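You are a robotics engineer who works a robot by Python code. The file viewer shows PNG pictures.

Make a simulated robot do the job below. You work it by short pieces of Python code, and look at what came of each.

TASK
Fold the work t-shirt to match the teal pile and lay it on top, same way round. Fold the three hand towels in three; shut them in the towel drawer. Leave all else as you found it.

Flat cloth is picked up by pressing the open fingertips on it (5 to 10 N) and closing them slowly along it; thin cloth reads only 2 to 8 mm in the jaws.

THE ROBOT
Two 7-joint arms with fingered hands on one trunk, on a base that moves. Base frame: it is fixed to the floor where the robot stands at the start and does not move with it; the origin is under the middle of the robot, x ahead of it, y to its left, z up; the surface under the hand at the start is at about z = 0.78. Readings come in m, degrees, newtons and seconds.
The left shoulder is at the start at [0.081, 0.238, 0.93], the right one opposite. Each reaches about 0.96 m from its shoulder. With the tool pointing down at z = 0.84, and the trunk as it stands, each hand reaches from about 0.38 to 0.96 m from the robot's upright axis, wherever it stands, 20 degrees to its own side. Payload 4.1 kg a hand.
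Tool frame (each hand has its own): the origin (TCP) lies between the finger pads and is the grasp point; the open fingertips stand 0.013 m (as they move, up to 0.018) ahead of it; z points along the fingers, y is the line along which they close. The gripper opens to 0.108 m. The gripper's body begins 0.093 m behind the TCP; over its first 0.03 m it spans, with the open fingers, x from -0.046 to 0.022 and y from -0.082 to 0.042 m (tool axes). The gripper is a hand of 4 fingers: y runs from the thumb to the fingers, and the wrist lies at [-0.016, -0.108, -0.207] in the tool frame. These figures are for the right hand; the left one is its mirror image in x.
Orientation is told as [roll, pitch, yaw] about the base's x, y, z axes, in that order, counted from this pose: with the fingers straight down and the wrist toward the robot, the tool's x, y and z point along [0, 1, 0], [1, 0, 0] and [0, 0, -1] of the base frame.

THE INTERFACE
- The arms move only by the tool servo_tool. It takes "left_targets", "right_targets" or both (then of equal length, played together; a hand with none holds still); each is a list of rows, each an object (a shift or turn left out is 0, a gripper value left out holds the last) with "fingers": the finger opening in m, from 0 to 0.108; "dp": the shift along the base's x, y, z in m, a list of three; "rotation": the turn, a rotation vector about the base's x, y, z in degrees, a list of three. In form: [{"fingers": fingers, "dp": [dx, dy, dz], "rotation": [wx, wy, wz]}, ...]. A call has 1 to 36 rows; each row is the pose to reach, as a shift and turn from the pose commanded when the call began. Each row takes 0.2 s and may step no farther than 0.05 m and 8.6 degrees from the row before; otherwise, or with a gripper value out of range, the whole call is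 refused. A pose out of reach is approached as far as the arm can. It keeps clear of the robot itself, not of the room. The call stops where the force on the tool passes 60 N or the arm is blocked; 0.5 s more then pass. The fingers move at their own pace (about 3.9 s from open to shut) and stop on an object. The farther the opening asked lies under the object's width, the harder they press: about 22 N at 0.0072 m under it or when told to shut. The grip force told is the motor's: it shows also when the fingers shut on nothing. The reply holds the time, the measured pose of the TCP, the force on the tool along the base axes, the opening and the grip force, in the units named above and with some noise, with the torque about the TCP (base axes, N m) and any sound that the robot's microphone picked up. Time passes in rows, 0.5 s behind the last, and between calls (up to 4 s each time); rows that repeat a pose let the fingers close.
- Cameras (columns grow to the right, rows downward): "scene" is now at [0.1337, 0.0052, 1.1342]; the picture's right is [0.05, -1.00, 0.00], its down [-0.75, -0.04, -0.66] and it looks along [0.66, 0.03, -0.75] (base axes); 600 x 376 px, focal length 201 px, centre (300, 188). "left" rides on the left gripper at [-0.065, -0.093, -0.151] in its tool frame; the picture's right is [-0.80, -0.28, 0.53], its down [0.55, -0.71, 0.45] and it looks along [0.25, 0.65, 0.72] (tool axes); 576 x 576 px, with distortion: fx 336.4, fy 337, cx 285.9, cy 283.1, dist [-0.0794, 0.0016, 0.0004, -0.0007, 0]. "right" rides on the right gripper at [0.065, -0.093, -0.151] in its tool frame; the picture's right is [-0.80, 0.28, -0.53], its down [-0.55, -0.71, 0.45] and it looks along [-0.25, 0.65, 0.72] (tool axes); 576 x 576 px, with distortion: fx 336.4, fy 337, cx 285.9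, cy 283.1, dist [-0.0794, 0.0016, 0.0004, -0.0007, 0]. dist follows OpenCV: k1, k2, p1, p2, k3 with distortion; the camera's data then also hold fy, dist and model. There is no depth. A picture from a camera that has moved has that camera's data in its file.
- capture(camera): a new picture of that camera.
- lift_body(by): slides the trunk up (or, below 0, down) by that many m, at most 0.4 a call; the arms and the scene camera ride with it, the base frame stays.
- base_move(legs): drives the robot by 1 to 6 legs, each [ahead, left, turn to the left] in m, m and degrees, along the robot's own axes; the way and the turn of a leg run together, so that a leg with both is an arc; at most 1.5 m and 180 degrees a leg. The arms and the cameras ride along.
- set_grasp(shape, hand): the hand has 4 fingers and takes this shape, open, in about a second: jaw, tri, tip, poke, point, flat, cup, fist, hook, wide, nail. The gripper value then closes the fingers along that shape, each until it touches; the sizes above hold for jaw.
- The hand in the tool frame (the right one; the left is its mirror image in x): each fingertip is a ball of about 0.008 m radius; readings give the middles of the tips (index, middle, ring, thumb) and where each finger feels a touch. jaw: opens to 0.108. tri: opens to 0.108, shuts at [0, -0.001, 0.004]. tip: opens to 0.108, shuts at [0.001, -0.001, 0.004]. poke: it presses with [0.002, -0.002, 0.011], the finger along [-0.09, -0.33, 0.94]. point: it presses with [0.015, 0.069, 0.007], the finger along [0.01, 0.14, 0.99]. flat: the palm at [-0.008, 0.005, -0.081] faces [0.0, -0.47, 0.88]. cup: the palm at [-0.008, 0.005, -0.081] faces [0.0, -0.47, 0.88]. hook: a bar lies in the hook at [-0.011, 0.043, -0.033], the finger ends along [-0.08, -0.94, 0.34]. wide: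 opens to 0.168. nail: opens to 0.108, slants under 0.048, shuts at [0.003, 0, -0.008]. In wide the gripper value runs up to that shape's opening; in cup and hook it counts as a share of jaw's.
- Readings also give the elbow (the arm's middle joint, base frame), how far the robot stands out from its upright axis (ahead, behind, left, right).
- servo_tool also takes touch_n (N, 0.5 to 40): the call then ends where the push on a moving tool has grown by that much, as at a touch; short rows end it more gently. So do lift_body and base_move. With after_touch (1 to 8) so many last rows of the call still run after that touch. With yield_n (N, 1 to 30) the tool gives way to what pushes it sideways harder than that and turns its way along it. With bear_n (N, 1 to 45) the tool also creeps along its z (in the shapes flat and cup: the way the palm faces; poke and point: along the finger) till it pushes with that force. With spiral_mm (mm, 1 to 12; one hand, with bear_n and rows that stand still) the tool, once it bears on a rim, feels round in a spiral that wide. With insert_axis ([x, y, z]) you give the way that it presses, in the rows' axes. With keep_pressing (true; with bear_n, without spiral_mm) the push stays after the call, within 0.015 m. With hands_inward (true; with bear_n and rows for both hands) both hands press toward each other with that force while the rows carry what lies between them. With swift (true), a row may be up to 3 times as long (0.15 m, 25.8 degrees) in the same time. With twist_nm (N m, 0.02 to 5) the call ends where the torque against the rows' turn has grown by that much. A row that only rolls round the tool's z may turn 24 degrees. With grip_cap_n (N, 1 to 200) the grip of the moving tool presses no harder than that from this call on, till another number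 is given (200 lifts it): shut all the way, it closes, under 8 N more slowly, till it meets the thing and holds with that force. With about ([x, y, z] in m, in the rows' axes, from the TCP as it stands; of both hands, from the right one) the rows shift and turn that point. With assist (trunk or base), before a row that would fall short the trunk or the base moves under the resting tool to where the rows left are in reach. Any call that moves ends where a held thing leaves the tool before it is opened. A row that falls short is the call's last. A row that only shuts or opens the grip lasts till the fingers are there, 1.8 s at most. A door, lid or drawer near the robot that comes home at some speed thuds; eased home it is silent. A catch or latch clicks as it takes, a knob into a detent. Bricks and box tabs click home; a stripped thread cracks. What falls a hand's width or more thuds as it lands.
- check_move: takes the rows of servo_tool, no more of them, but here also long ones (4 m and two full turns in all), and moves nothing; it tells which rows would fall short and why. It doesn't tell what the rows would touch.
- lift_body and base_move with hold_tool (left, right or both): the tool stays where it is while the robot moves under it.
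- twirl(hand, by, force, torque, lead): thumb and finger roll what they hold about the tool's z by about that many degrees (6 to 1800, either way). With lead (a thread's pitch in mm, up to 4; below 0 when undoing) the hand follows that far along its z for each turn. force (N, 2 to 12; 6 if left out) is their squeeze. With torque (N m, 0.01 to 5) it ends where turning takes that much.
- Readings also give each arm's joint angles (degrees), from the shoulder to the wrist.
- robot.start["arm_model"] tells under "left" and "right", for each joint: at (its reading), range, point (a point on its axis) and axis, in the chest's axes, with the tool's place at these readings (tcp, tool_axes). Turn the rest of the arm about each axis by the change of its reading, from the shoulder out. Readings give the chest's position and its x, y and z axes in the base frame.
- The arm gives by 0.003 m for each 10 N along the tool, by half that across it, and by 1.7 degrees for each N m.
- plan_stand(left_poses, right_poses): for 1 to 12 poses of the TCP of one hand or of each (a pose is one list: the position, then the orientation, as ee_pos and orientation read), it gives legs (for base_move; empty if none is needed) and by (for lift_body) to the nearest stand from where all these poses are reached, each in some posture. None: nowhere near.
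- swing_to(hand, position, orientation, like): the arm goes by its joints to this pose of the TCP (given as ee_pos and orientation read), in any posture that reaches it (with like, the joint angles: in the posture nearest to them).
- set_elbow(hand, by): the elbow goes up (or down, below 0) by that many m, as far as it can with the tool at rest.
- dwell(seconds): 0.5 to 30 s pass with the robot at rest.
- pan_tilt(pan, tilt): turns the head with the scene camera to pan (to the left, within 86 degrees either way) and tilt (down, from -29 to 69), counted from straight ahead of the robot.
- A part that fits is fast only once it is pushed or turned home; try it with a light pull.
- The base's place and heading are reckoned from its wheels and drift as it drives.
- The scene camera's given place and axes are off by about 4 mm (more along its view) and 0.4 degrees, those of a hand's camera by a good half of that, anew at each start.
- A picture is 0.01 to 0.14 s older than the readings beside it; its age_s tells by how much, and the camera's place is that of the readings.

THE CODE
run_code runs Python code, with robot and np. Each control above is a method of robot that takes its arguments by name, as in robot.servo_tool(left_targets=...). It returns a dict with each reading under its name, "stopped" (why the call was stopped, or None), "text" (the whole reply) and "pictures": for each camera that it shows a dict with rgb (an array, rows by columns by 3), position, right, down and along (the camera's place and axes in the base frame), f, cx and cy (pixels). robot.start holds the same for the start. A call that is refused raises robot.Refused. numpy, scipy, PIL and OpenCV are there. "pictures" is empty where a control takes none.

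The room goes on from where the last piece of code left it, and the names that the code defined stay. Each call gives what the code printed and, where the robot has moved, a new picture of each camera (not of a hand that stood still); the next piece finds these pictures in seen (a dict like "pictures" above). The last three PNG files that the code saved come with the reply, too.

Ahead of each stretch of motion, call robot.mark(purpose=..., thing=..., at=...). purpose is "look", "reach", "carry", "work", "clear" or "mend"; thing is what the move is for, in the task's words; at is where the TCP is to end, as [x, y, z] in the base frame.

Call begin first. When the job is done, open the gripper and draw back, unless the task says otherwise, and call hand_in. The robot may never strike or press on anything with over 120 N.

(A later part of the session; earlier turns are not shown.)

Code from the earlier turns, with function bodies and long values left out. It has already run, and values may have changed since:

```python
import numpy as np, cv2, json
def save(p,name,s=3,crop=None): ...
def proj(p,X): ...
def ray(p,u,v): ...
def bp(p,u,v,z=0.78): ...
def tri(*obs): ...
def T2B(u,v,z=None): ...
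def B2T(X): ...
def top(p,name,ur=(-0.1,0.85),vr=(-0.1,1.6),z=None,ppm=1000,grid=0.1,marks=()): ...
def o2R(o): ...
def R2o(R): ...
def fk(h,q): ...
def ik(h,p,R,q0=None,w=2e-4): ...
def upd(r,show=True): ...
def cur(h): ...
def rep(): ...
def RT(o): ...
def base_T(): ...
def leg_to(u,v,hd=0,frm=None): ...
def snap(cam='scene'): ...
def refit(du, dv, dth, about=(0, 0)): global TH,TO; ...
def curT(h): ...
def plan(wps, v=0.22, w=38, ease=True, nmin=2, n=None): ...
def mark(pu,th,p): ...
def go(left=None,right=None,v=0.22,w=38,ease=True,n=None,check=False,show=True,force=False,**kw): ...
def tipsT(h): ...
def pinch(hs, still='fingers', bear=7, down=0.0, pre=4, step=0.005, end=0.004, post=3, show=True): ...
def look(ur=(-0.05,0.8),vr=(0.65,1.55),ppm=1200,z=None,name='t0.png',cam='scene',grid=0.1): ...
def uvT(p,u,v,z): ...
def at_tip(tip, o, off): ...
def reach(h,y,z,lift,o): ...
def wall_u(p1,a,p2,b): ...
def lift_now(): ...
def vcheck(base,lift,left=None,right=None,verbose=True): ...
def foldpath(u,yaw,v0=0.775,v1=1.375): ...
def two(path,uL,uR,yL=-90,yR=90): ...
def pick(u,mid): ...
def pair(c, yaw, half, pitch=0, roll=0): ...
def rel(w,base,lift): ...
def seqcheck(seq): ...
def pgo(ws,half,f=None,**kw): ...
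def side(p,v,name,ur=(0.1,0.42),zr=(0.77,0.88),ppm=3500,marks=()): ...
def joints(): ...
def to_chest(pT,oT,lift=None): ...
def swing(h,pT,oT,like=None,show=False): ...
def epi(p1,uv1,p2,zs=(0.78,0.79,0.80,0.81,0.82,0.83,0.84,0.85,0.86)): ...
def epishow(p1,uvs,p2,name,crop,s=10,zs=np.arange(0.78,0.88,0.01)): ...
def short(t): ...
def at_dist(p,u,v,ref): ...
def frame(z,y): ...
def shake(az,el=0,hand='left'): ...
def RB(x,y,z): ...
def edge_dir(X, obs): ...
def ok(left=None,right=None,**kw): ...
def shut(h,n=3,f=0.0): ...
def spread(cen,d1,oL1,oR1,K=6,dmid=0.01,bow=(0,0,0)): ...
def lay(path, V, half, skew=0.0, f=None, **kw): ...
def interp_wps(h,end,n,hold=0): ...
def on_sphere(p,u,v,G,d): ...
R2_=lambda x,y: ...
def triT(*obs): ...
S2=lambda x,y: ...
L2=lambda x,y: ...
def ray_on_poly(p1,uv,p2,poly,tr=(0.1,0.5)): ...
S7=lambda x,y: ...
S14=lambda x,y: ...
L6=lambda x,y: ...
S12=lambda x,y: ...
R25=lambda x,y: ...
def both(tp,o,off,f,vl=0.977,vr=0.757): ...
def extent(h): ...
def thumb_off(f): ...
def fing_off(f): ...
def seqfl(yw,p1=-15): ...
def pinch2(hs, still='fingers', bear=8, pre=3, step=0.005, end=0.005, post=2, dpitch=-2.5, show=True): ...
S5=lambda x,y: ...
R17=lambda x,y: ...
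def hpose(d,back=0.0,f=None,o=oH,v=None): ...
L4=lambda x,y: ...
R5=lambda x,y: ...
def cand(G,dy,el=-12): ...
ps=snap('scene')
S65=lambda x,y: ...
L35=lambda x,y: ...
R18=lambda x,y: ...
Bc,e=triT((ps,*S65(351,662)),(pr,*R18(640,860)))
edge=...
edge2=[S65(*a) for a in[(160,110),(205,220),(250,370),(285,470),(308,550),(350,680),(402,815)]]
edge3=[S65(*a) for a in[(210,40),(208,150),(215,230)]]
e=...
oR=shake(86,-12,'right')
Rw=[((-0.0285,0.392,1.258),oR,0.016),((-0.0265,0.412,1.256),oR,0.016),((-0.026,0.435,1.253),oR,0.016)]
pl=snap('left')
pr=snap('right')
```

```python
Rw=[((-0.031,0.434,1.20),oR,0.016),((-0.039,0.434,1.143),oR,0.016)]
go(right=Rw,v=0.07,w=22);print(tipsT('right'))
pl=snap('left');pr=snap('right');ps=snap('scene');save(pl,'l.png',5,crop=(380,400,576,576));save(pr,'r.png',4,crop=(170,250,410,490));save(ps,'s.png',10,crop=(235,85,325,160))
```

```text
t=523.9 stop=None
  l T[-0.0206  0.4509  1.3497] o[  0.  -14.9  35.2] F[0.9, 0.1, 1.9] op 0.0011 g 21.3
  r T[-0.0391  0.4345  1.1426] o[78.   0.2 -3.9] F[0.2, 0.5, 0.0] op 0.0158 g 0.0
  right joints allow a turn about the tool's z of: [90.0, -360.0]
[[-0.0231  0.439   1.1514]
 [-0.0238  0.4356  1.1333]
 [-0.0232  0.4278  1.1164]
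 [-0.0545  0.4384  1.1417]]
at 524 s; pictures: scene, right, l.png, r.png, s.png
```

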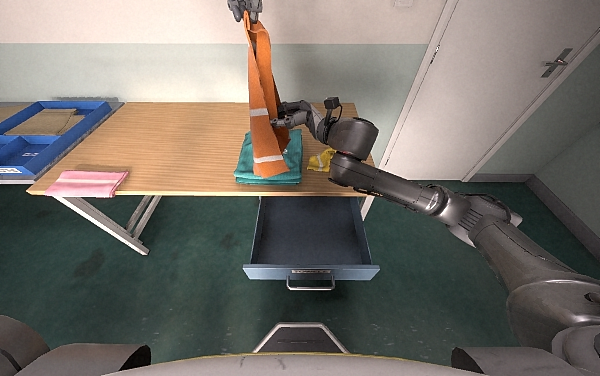

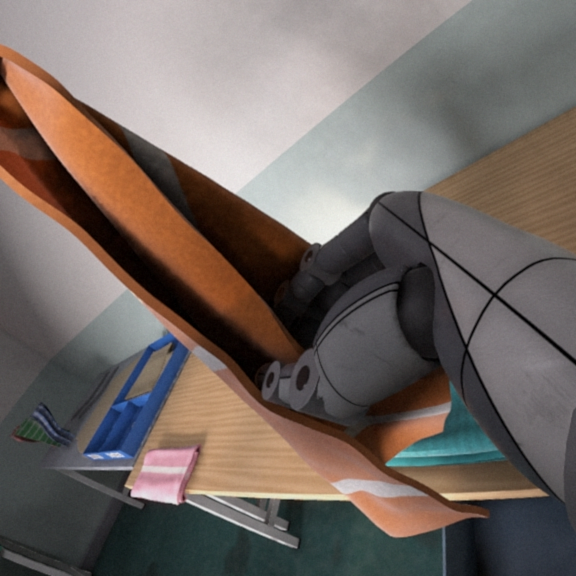

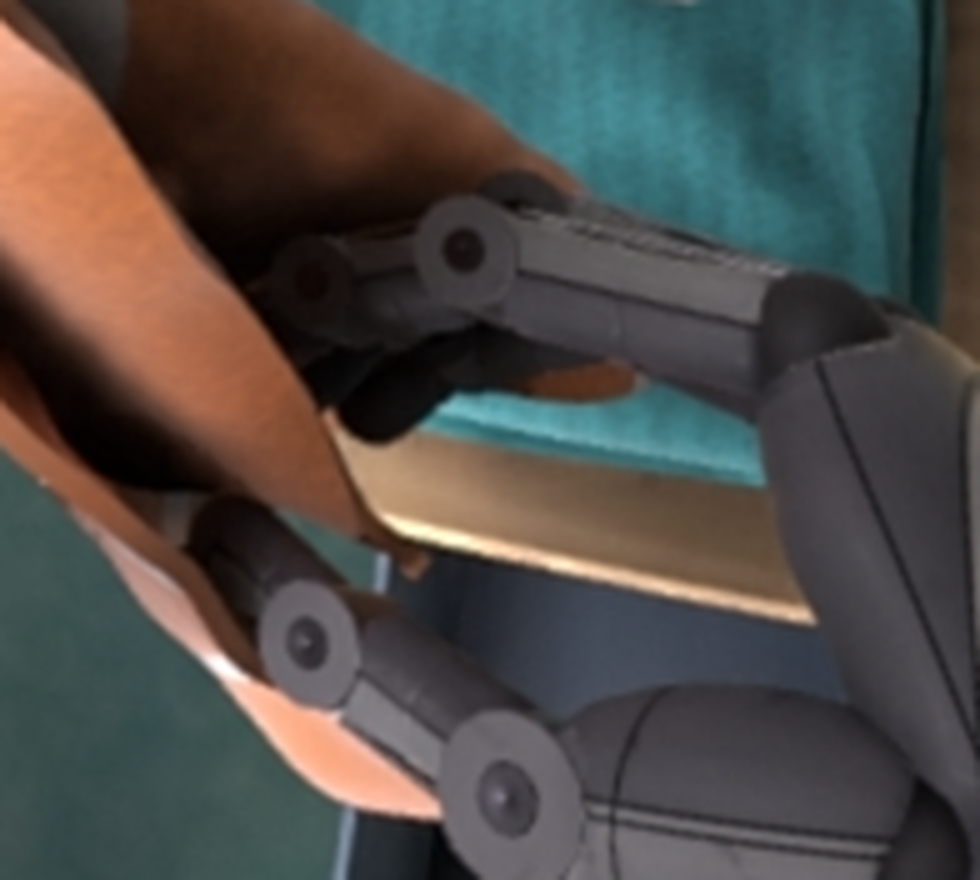

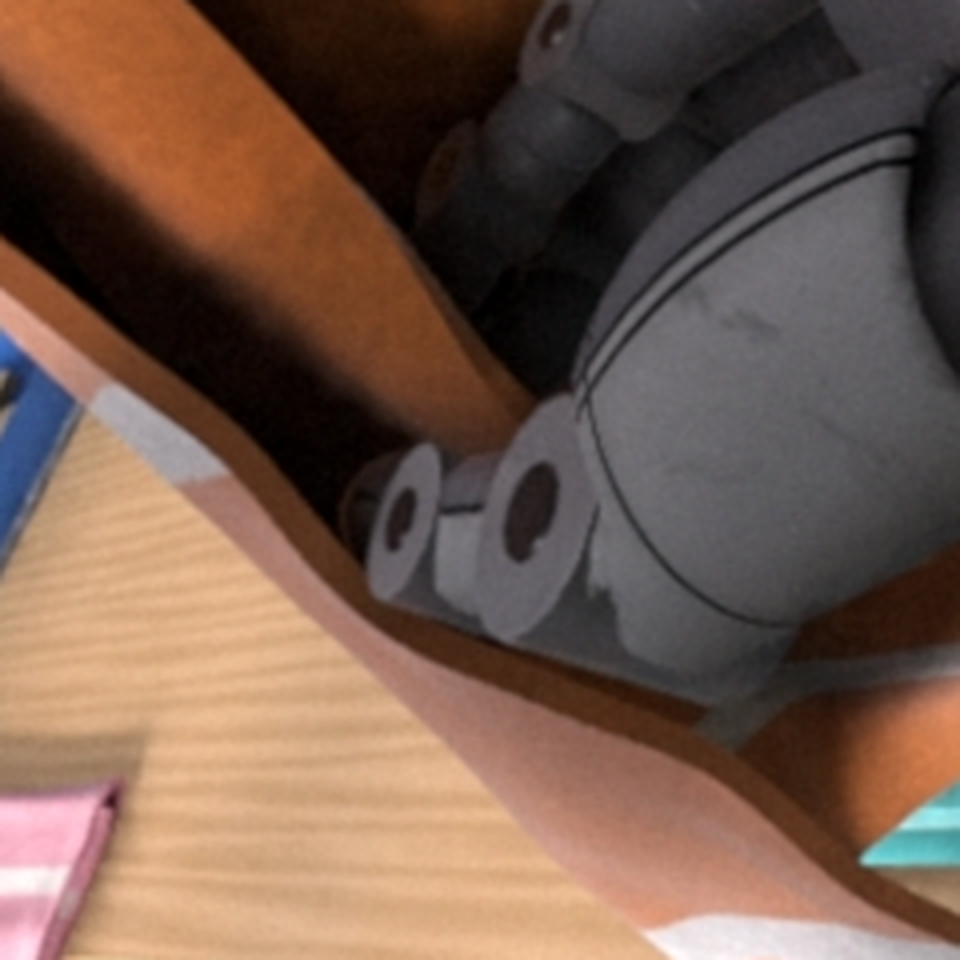

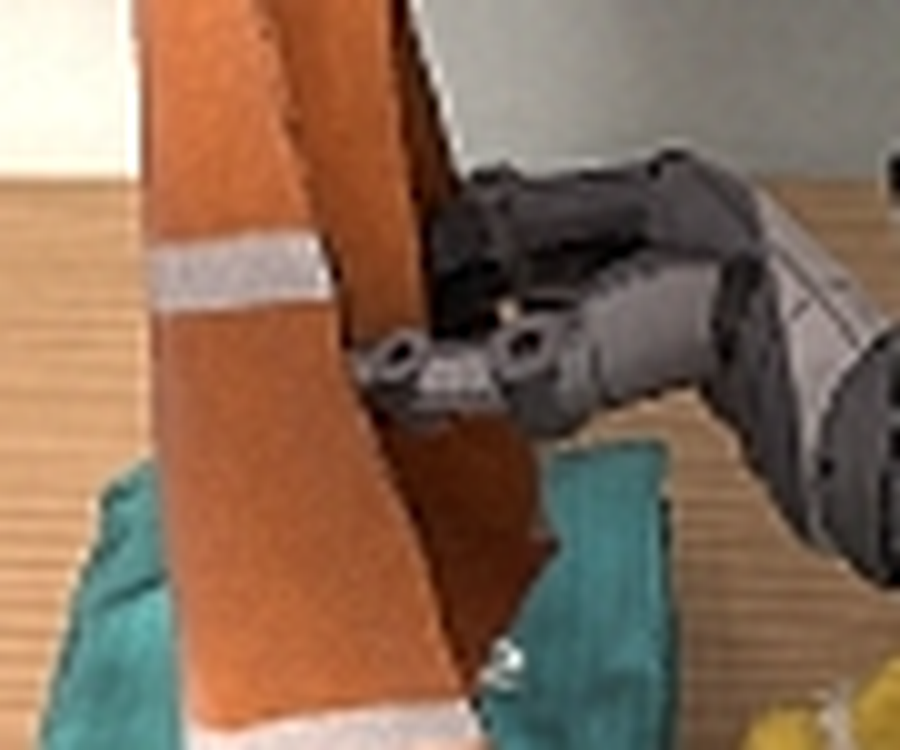

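```python
L5=lambda x,y:(380+x/5,400+y/5);R4=lambda x,y:(170+x/4,250+y/4)
hemL=[L5(*a) for a in[(130,170),(220,270),(290,370),(330,440),(365,505),(420,550)]]
pR,oR_=curT('right');R=o2R(oR_)
for a in [(270,90),(385,215),(450,310),(530,400)]:
    e,t_,X=ray_on_poly(pr,R4(*a),pl,hemL,tr=(0.12,0.3));print(a,round(e,2),X.round(3),(R.T@(X-pR)).round(3))
for z in (1.115,1.122,1.13):
    X=B2T(bp(pl,*L5(418,562),z));print('corner',X.round(3),(R.T@(X-pR)).round(3))
```

```text
(270, 90) 1.01 [-0.056  0.394  1.203] [ 0.05  -0.014 -0.053]
(385, 215) 1.07 [-0.053  0.399  1.183] [ 0.032 -0.012 -0.044]
(450, 310) 0.04 [-0.05   0.406  1.166] [ 0.017 -0.009 -0.033]
(530, 400) 0.0 [-0.01   0.455  1.11 ] [-0.027  0.028  0.029]
corner [-0.047  0.417  1.115] [-0.031 -0.007 -0.012]
corner [-0.048  0.415  1.122] [-0.024 -0.008 -0.015]
corner [-0.049  0.413  1.13 ] [-0.017 -0.009 -0.019]
at 524 s; pictures: none, as the robot has not moved
```

```python
mark('work','orange hand towel',(-0.039,0.436,1.143))
go(right=[((-0.040,0.436,1.143),oR,0.0)],n=4,ease=False,show=False);shut('right',2)
VD=0.318
print(np.linalg.norm(curT('left')[0]-curT('right')[0]))
Lw,Rw=spread((-0.13,VD,1.20),0.214,(0,-20,0),(0,-20,0))
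for a,b in zip(Lw,Rw): print(np.round(a[0],3),np.round(a[1]),np.round(b[0],3),np.round(b[1]))
go(Lw,Rw,v=0.15,w=30,check=True)
```

```text
t=526.4 stop=None
  l T[-0.0206  0.4509  1.3497] o[  0.  -14.9  35.2] F[0.8, 0.0, 1.9] op 0.0011 g 22.0
  r T[-0.0401  0.4355  1.1428] o[78.   0.2 -3.9] F[-0.1, 0.7, -1.3] op 0.0040 g 21.6
  right joints allow a turn about the tool's z of: [90.0, -360.0]
0.20837816584277716
[-0.038  0.455  1.335] [ -0. -16.  29.] [-0.056  0.39   1.142] [65. -3. -5.]
[-0.056  0.456  1.315] [ -0. -17.  24.] [-0.071  0.347  1.146] [53. -7. -6.]
[-0.074  0.454  1.291] [ -0. -17.  18.] [-0.087  0.307  1.155] [ 40. -11.  -6.]
[-0.092  0.449  1.264] [ -0. -18.  12.] [-0.101  0.27   1.167] [ 27. -14.  -5.]
[-0.111  0.44   1.233] [ -0. -19.   6.] [-0.116  0.238  1.182] [ 14. -17.  -3.]
[-0.13   0.425  1.2  ] [  0. -20.  -0.] [-0.13   0.211  1.2  ] [  0. -20.  -0.]
16 left hand would fall short: row 15, 16 (row 15: joint 3, 4 at its end (1 is at the shoulder); short by 0.006 m and 2.0 degrees; another posture of the arm reaches the last pose; with assist the robot looks for a place from which the rows are in reach)
right hand would fall short: row 12, 13, 14, 15, 16 (row 12: joint 4, 6 at its end (1 is at the shoulder); short by 0.014 m and 5.0 degrees; another posture of the arm reaches the last pose; with assist the robot looks for a place from which the rows are in reach)
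at 526 s; pictures: scene, right
```

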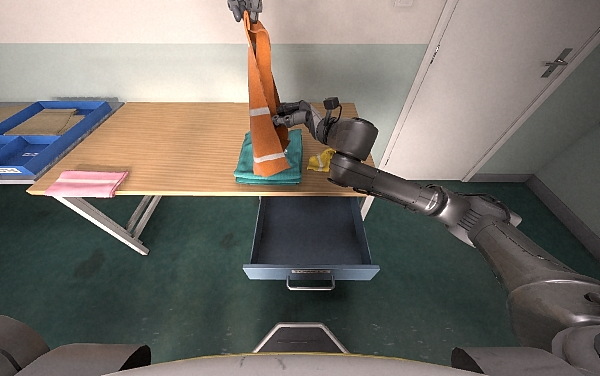

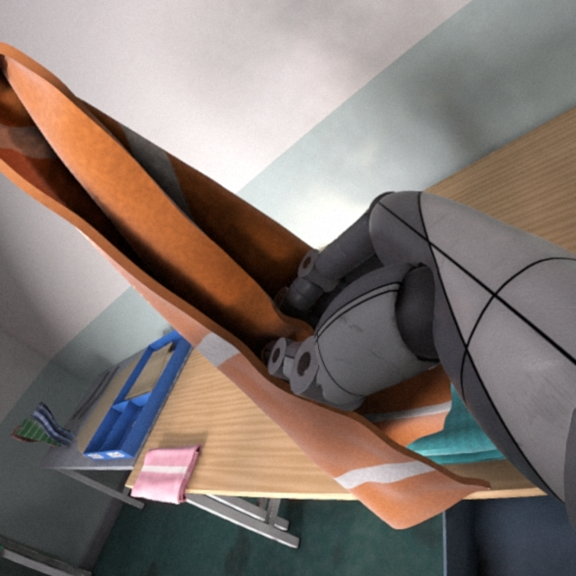

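```python
def zpath(u0,zf,W=0.134,Lg=0.398,c=0.012,e=0.008,t=0.0035,pt=12):
    u1=u0+W;l1=lambda u: zf+Lg+c-(u-u0);l2=lambda u: zf+t+Lg+c-e-W-(u1-u)
    A=[(u0-0.004,zf+Lg+0.015,pt,0),(u0+0.008,zf+Lg-0.002,pt,0),(u0+0.045,l1(u0+0.045),pt,0),(u1-0.008,l1(u1-0.008),pt,0)]
    B=[(u1-0.035,l2(u1-0.035),pt-4,0),(u0+0.008,l2(u0+0.008),pt-8,0)]
    R_=Lg-2*W-2*e
    C=[(u0+0.05,zf+0.012+np.sqrt(R_**2-0.05**2)-0.004,pt-4,-0.3),(u0+0.092,zf+0.012+np.sqrt(R_**2-0.092**2)-0.008,pt,-0.7),(u0+R_-0.004,zf+0.028,pt+2,-1.0)]
    return A,B,C
def layL(path,V,half,skew,f=None):
    # as lay, with the deeper grip in the left hand
    Rw=[((u,V-half,z),(0,p,0),f) for u,z,p,k in path]
    Lw=[((u+skew*k,V+half,z-skew*(1-abs(k))),(0,p,0),f) for u,z,p,k in path]
    return Lw,Rw
A,B,C=zpath(-0.232,0.650);print(np.round(A+B+C,3))
pre=[(-0.05,1.25,-10,0),(-0.13,1.17,5,0)]
for lf in (0.47,0.50):
    for bu in (-0.657,-0.70):
        Lw,Rw=layL(pre+A+B+C,VD,0.11,0.028)
        print(lf,bu,short(vcheck((bu,0.35,0.55),lf,Lw,Rw,verbose=False)))
```

```text
[[-0.236  1.063 12.     0.   ]
 [-0.224  1.046 12.     0.   ]
 [-0.187  1.015 12.     0.   ]
 [-0.106  0.934 12.     0.   ]
 [-0.133  0.886  8.     0.   ]
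 [-0.224  0.795  4.     0.   ]
 [-0.182  0.76   8.    -0.3  ]
 [-0.14   0.721 12.    -0.7  ]
 [-0.122  0.678 14.    -1.   ]]
0.47 -0.657 right hand would fall short: row 3 (row 3: joint 4, 6 at its end (1 is at the shoulder); short by 0.048 m and 2.0 
0.47 -0.7 every row is in reach
0.5 -0.657 every row is in reach
0.5 -0.7 every row is in reach
at 526 s; pictures: scene
```

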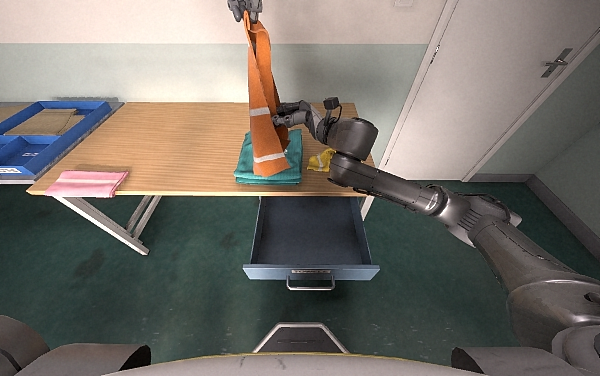

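```python
mark('work','orange hand towel',(-0.05,0.21,1.28))
upd(robot.lift_body(by=0.195),False);print(lift_now())
Lw,Rw=spread((-0.05,VD,1.28),0.214,(0,-10,0),(0,-10,0))
go(Lw,Rw,v=0.15,w=30);joints()
ps=snap('scene');save(ps,'s.png',4,crop=(220,60,420,300))
```

```text
0.4991
t=533.4 stop=None
  l T[-0.0517  0.4243  1.2813] o[ -0.1 -10.    0.1] F[1.8, -1.6, 0.8] op 0.0000 g 22.2
  r T[-0.0509  0.2111  1.2806] o[ -0.2 -10.3   0.6] F[-0.3, 2.3, -0.7] op 0.0000 g 22.2
  left joints allow a turn about the tool's z of: [70.0, -70.0]
  right joints allow a turn about the tool's z of: [80.0, -260.0]
left [103.9, 54.2, -103.7, 132.7, 43.6, -73.7, 114.1] elbow [-0.2519  0.7609  1.58  ]
right [79.7, 63.5, -79.0, 136.2, 39.9, -82.9, 96.3] elbow [-0.2785 -0.1375  1.476 ]
at 533 s; pictures: scene, right, left, s.png
```

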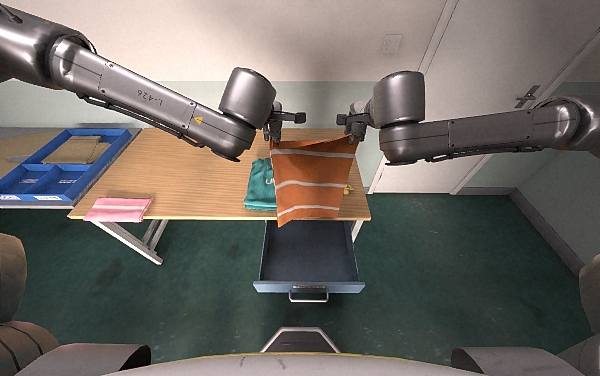

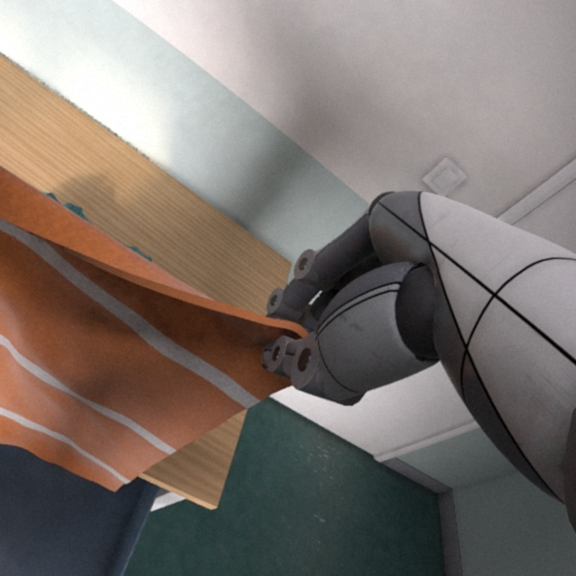

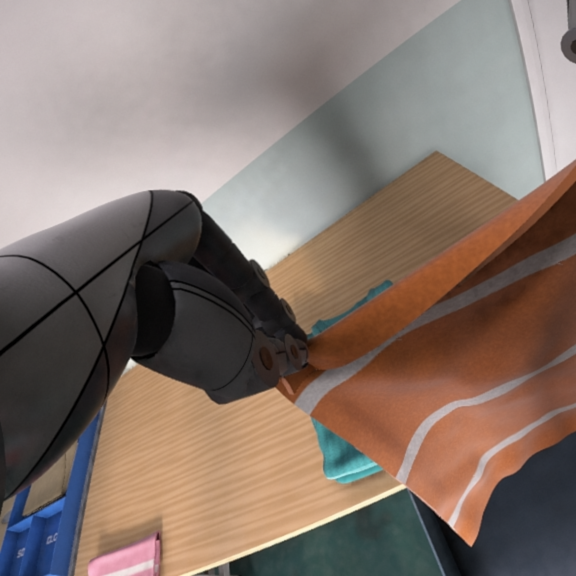

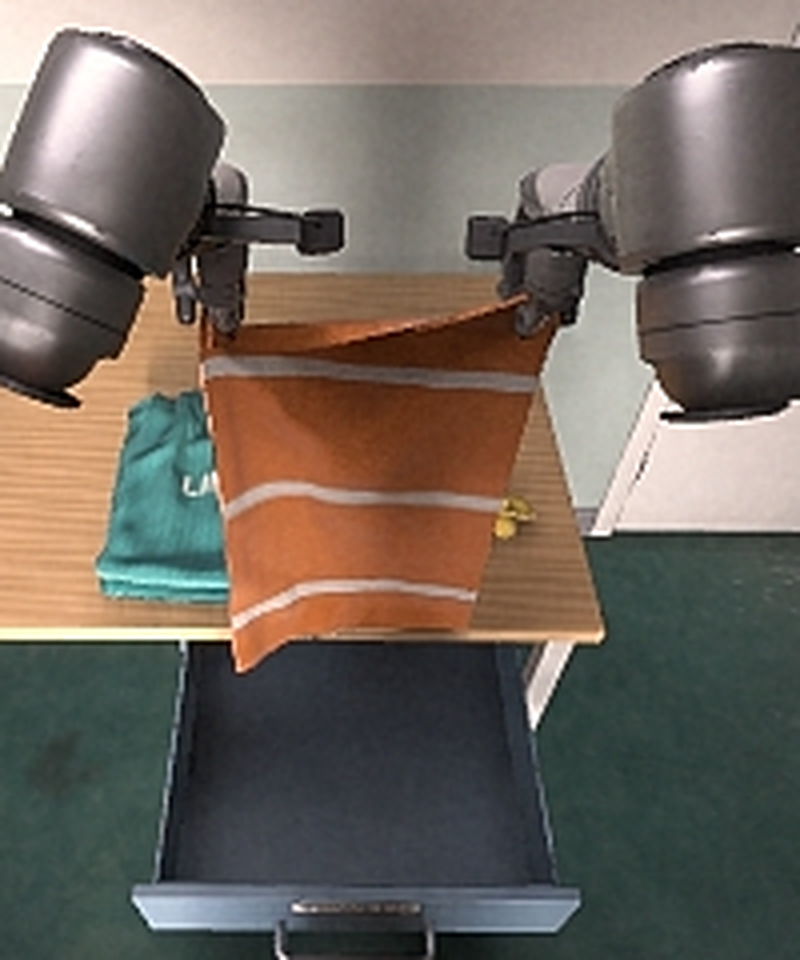

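```python
ps=snap('scene');pl=snap('left');pr=snap('right')
save(ps,'s.png',9,crop=(260,120,370,235));save(pl,'l.png',3,crop=(256,290,576,576));save(pr,'r.png',3,crop=(0,270,340,520))
```

```text
at 537 s; pictures: s.png, l.png, r.png
```

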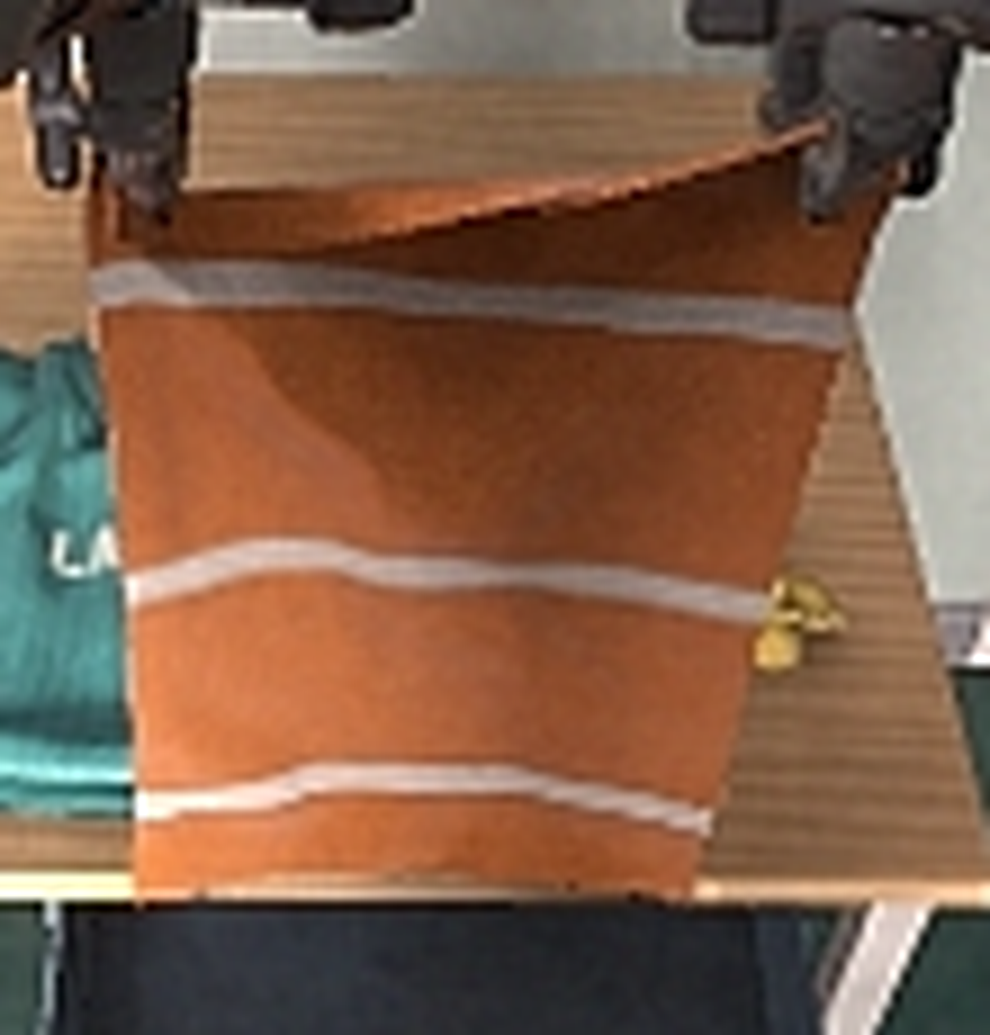

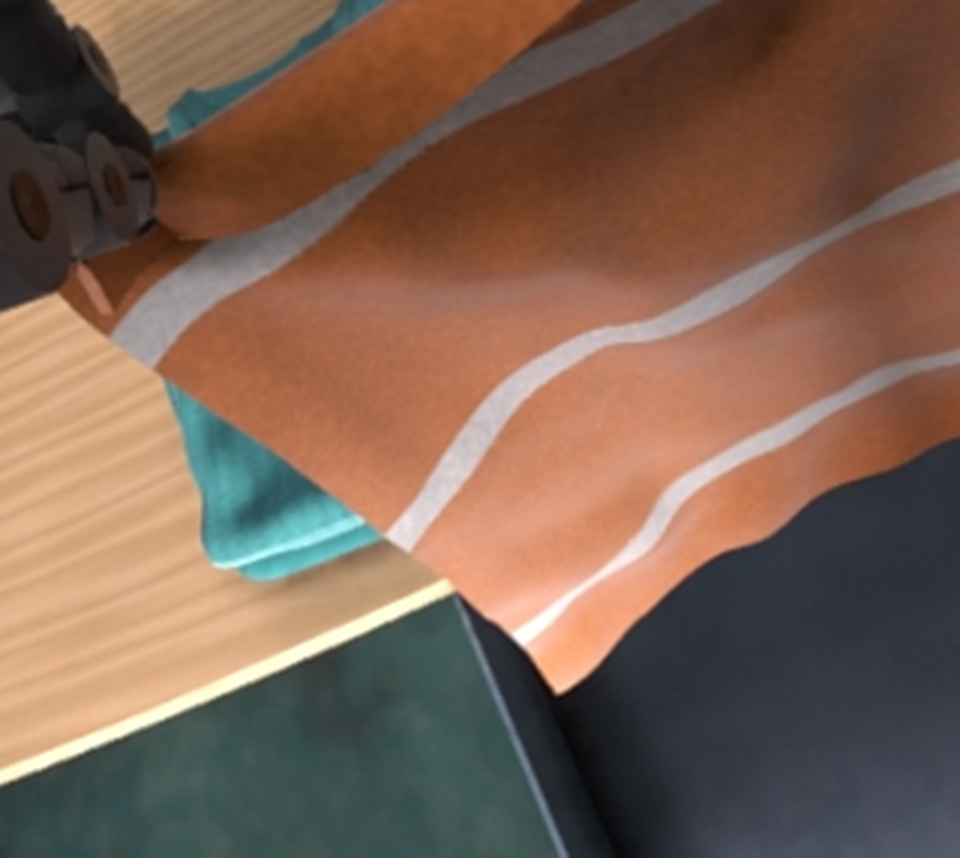

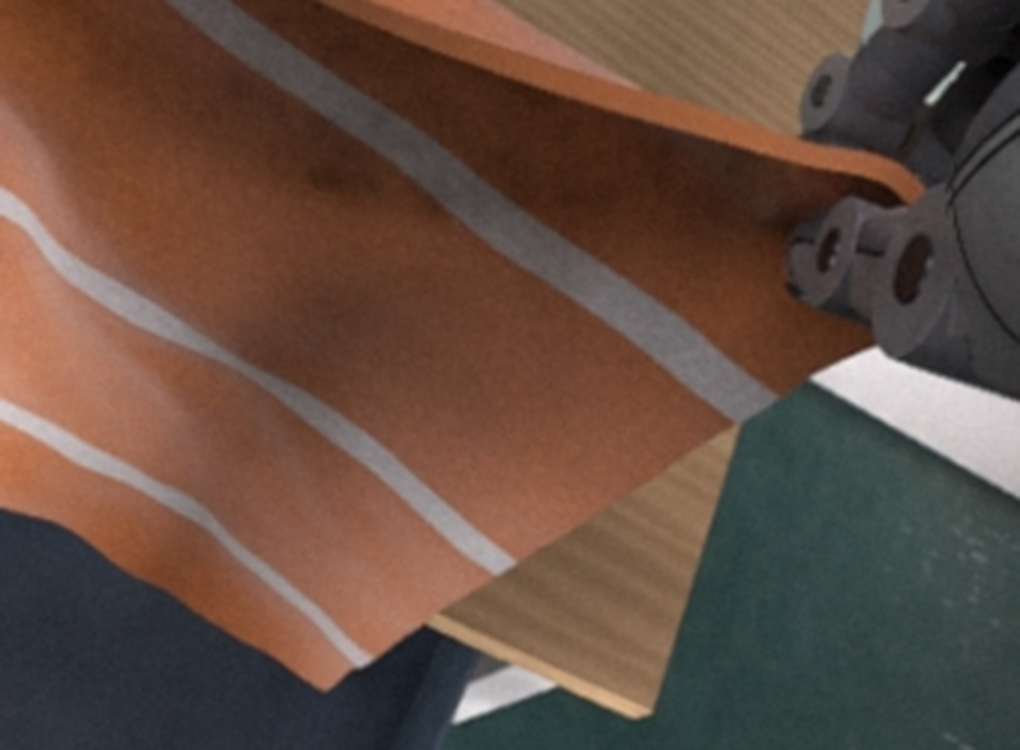

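```python
S9=lambda x,y:(260+x/9,120+y/9);L3=lambda x,y:(256+x/3,290+y/3);R3=lambda x,y:(x/3,270+y/3)
for n_,s_,l_ in [('L1',(92,287),(133,353)),('L2',(128,593),(398,543)),('L3',(135,807),(520,640)),('Lc',(137,905),(557,695))]: print(n_,triT((ps,*S9(*s_)),(pl,*L3(*l_))))
for n_,s_,l_ in [('R1',(850,332),(757,412)),('R2',(770,610),(505,570)),('R3',(711,823),(365,663)),('Rc',(692,900),(327,692))]: print(n_,triT((ps,*S9(*s_)),(pr,*R3(*l_))))
# drawer floor: right inner bottom edge seen from scene and right camera
for z in (0.64,0.65,0.66,0.67):
    print(z,B2T(bp(ps,220+515/4,60+800/4,z)).round(3),B2T(bp(pr,*R3(405,700),z)).round(3))
save(ps,'s.png',7,crop=(245,212,375,305))
```

```text
L1 (array([-0.0643,  0.442 ,  1.2474]), array([0.001, 0.001]))
L2 (array([-0.0705,  0.4453,  1.1014]), array([0.002, 0.002]))
L3 (array([-0.0765,  0.4546,  0.962 ]), array([0.001, 0.001]))
Lc (array([-0.0882,  0.4608,  0.8989]), array([0.0032, 0.0032]))
R1 (array([-0.0488,  0.1872,  1.2143]), array([0.0014, 0.0014]))
R2 (array([-0.0571,  0.193 ,  1.0759]), array([0.0024, 0.0024]))
R3 (array([-0.0653,  0.1967,  0.9345]), array([0.0026, 0.0026]))
Rc (array([-0.0679,  0.1964,  0.8712]), array([0.0022, 0.0022]))
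0.64 [-0.157  0.113  0.64 ] [-0.01   0.119  0.64 ]
0.65 [-0.161  0.115  0.65 ] [-0.012  0.121  0.65 ]
0.66 [-0.164  0.118  0.66 ] [-0.014  0.123  0.66 ]
0.67 [-0.168  0.12   0.67 ] [-0.016  0.125  0.67 ]
at 537 s; pictures: s.png
```

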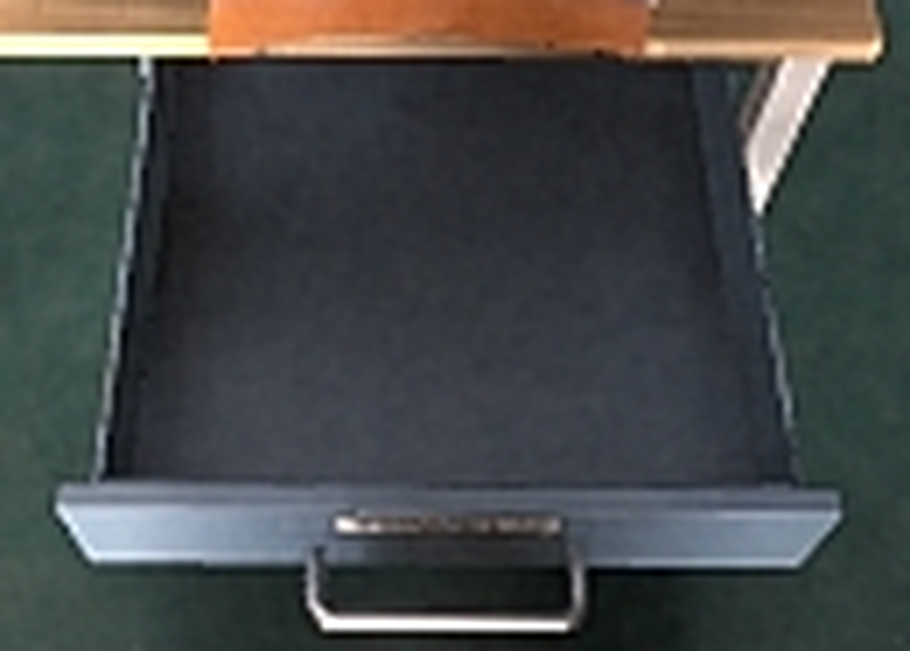

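```python
HT=0.112;SK=0.028
A,B,C=zpath(-0.232,0.655,W=0.136,Lg=0.408,c=0.017);print(np.round(A+B+C,3))
mark('work','orange hand towel',(A[-1][0],VD-HT,A[-1][1]))
Lw,Rw=layL([(-0.12,1.23,3,0),(-0.20,1.13,11,0)]+A[:1],VD,HT,SK)
go(Lw,Rw,v=0.13);joints()
ps=snap('scene');save(ps,'s.png',5,crop=(235,130,405,310))
```

```text
[[-0.236  1.078 12.     0.   ]
 [-0.224  1.061 12.     0.   ]
 [-0.187  1.035 12.     0.   ]
 [-0.104  0.952 12.     0.   ]
 [-0.131  0.904  8.     0.   ]
 [-0.224  0.811  4.     0.   ]
 [-0.182  0.772  8.    -0.3  ]
 [-0.14   0.736 12.    -0.7  ]
 [-0.116  0.683 14.    -1.   ]]
t=540.3 stop=None
  l T[-0.2357  0.4286  1.0514] o[-0.2 11.8 -0.3] F[3.5, -4.6, 1.2] op 0.0000 g 21.8
  r T[-0.2366  0.2077  1.0772] o[ 0.1 12.  -0.1] F[-2.0, 7.6, -2.7] op 0.0000 g 21.8
  left joints allow a turn about the tool's z of: [360.0, -60.0]
  right joints allow a turn about the tool's z of: [0.0, -280.0]
left [81.3, 43.1, -115.7, 140.6, 30.5, -78.2, 129.2] elbow [-0.2182  0.7431  1.421 ]
right [21.2, 34.9, -49.2, 144.2, 18.7, -113.8, 69.5] elbow [-0.4218 -0.0759  1.131 ]
at 540 s; pictures: scene, right, left, s.png
```

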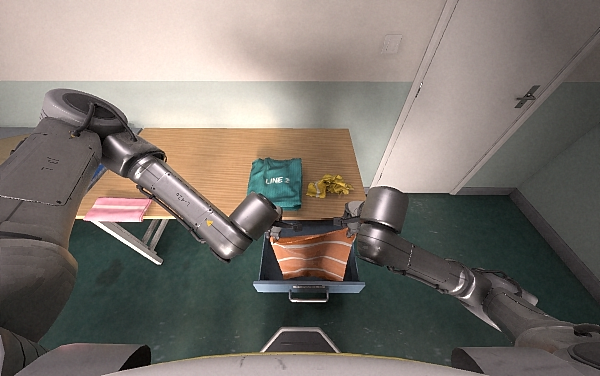

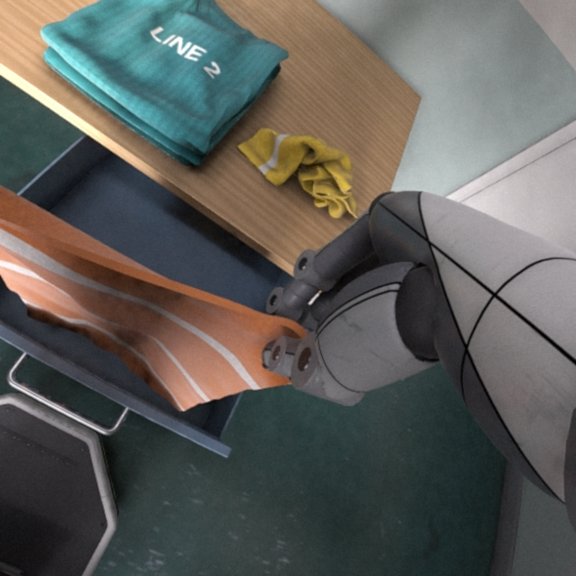

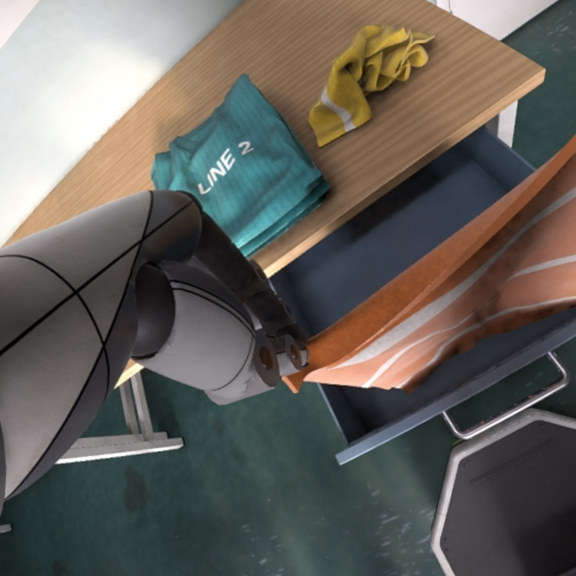

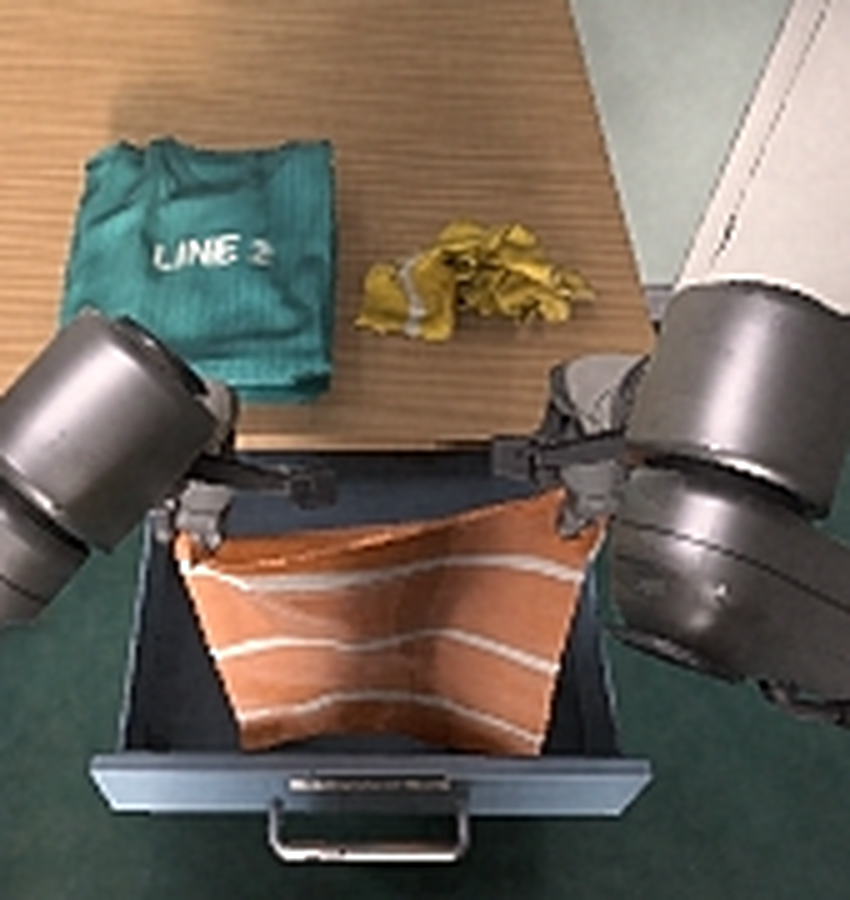

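```python
HT=0.109
Lw,Rw=layL(A[1:],VD,HT,SK)
go(Lw,Rw,v=0.08)
ps=snap('scene');save(ps,'s.png',5,crop=(235,130,405,310))
```

```text
t=545.5 stop=None
  l T[-0.1045  0.4269  0.9233] o[-0.1 12.1 -0. ] F[3.4, -5.5, 0.7] op 0.0000 g 22.4
  r T[-0.1048  0.2088  0.9518] o[ 0.1 12.5 -0. ] F[-2.7, 5.3, -1.7] op 0.0000 g 21.9
  left joints allow a turn about the tool's z of: [170.0, -70.0]
  right joints allow a turn about the tool's z of: [40.0, -230.0]
at 546 s; pictures: scene, right, left, s.png
```

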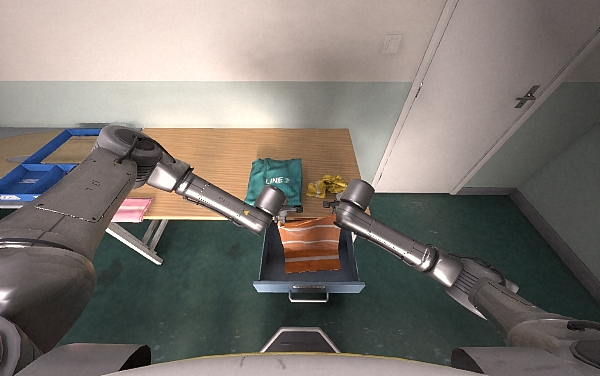

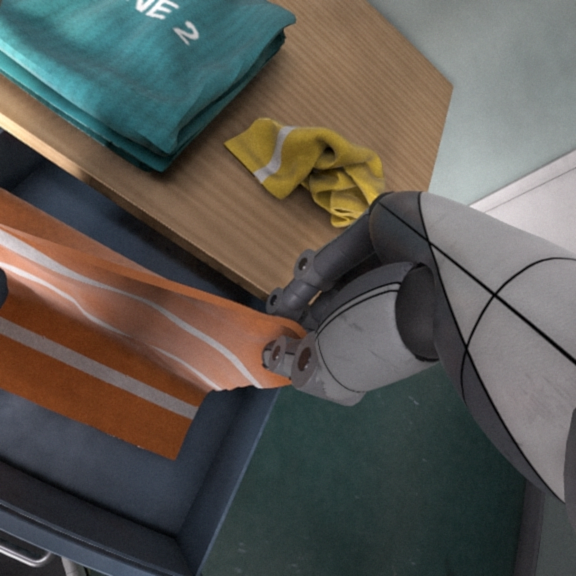

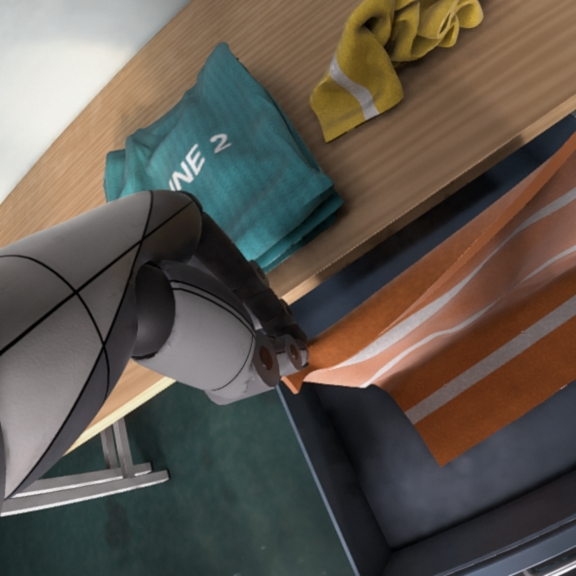

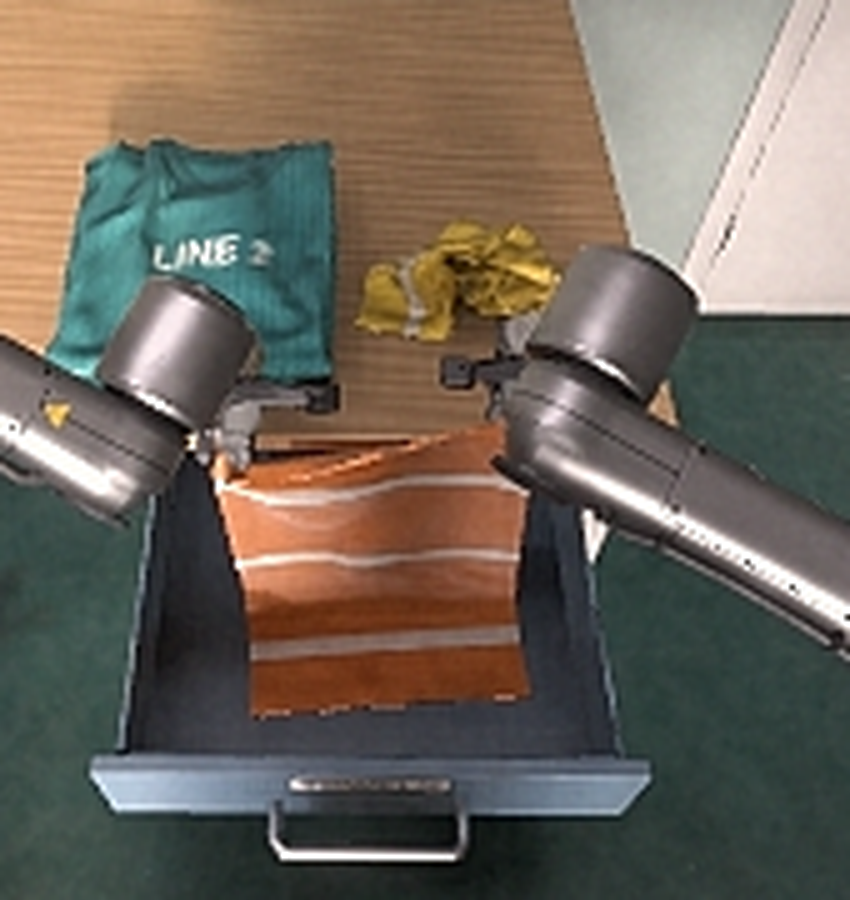

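```python
ps=snap('scene');pl=snap('left');pr=snap('right');S5=lambda x,y:(235+x/5,130+y/5)
print('near-left',triT((ps,*S5(251,717)),(pl,441,466)))
print('near-right',triT((ps,*S5(530,695)),(pr,176,460)))
print('stripe L',triT((ps,*S5(251,652)),(pl,409,418)),'R',triT((ps,*S5(520,634)),(pr,195,413)))
print('mid L',triT((ps,*S5(237,566)),(pl,362,386)),'R',triT((ps,*S5(520,558)),(pr,218,389)))
for z in (0.645,0.655,0.665):
    a=B2T(bp(pl,441,466,z));b=B2T(bp(pr,176,460,z));print(z,a.round(3),b.round(3),np.linalg.norm(a-b).round(4),B2T(bp(pl,387,552,z)).round(3),B2T(bp(pr,177,537,z)).round(3))
```

```text
near-left (array([-0.2189,  0.4255,  0.6282]), array([0.001, 0.001]))
near-right (array([-0.1963,  0.1543,  0.6267]), array([0.0003, 0.0003]))
stripe L (array([-0.1564,  0.4297,  0.6292]), array([0.002, 0.002])) R (array([-0.133 ,  0.1572,  0.6177]), array([0.0023, 0.0023]))
mid L (array([-0.1109,  0.4402,  0.7304]), array([0.0027, 0.0027])) R (array([-0.1065,  0.1728,  0.7375]), array([0.0033, 0.0033]))
0.645 [-0.217  0.424  0.645] [-0.195  0.159  0.645] 0.2659 [-0.274  0.526  0.645] [-0.272  0.114  0.645]
0.655 [-0.216  0.423  0.655] [-0.194  0.161  0.655] 0.2621 [-0.272  0.523  0.655] [-0.27   0.117  0.655]
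0.665 [-0.214  0.421  0.665] [-0.194  0.164  0.665] 0.2583 [-0.269  0.519  0.665] [-0.268  0.12   0.665]
at 546 s; pictures: none, as the robot has not moved
```

```python
def layO(path,O,psi,half,skew,f=None,deep='left'):
    a=np.array([np.cos(np.radians(psi)),np.sin(np.radians(psi)),0]);l=np.array([-a[1],a[0],0]);O=np.array([O[0],O[1],0])
    out={}
    for h,sg in(('left',1),('right',-1)):
        s_=skew if h==deep else 0
        out[h]=[(tuple(O+a*(d+s_*k)+l*sg*half+[0,0,z-s_*(1-abs(k))]),(0,p,psi),f) for d,z,p,k in path]
    return out['left'],out['right']
O=(-0.206,0.2915);HT=0.1075;SK=0.021
A,B,C=zpath(0,0.645,W=0.136,Lg=0.408,c=0.012);print(np.round(A+B+C,3))
mark('work','orange hand towel',(-0.19,0.185,0.797))
go(*layO(A[3:]+B,O,4,HT,SK),v=0.07)
ps=snap('scene');save(ps,'s.png',5,crop=(235,130,405,310))
```

```text
[[-0.004  1.068 12.     0.   ]
 [ 0.008  1.051 12.     0.   ]
 [ 0.045  1.02  12.     0.   ]
 [ 0.128  0.937 12.     0.   ]
 [ 0.101  0.89   8.     0.   ]
 [ 0.008  0.796  4.     0.   ]
 [ 0.05   0.762  8.    -0.3  ]
 [ 0.092  0.726 12.    -0.7  ]
 [ 0.116  0.673 14.    -1.   ]]
t=550.4 stop=None
  l T[-0.2055  0.4001  0.7753] o[-0.1  4.   4.5] F[2.3, -3.5, 1.6] op 0.0000 g 21.9
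  r T[-0.1901  0.1839  0.7974] o[-0.4  3.9  3.8] F[-0.2, 3.6, -0.8] op 0.0000 g 22.0
  left joints allow a turn about the tool's z of: [360.0, -70.0]
  right joints allow a turn about the tool's z of: [50.0, -350.0]
at 550 s; pictures: scene, right, left, s.png
```

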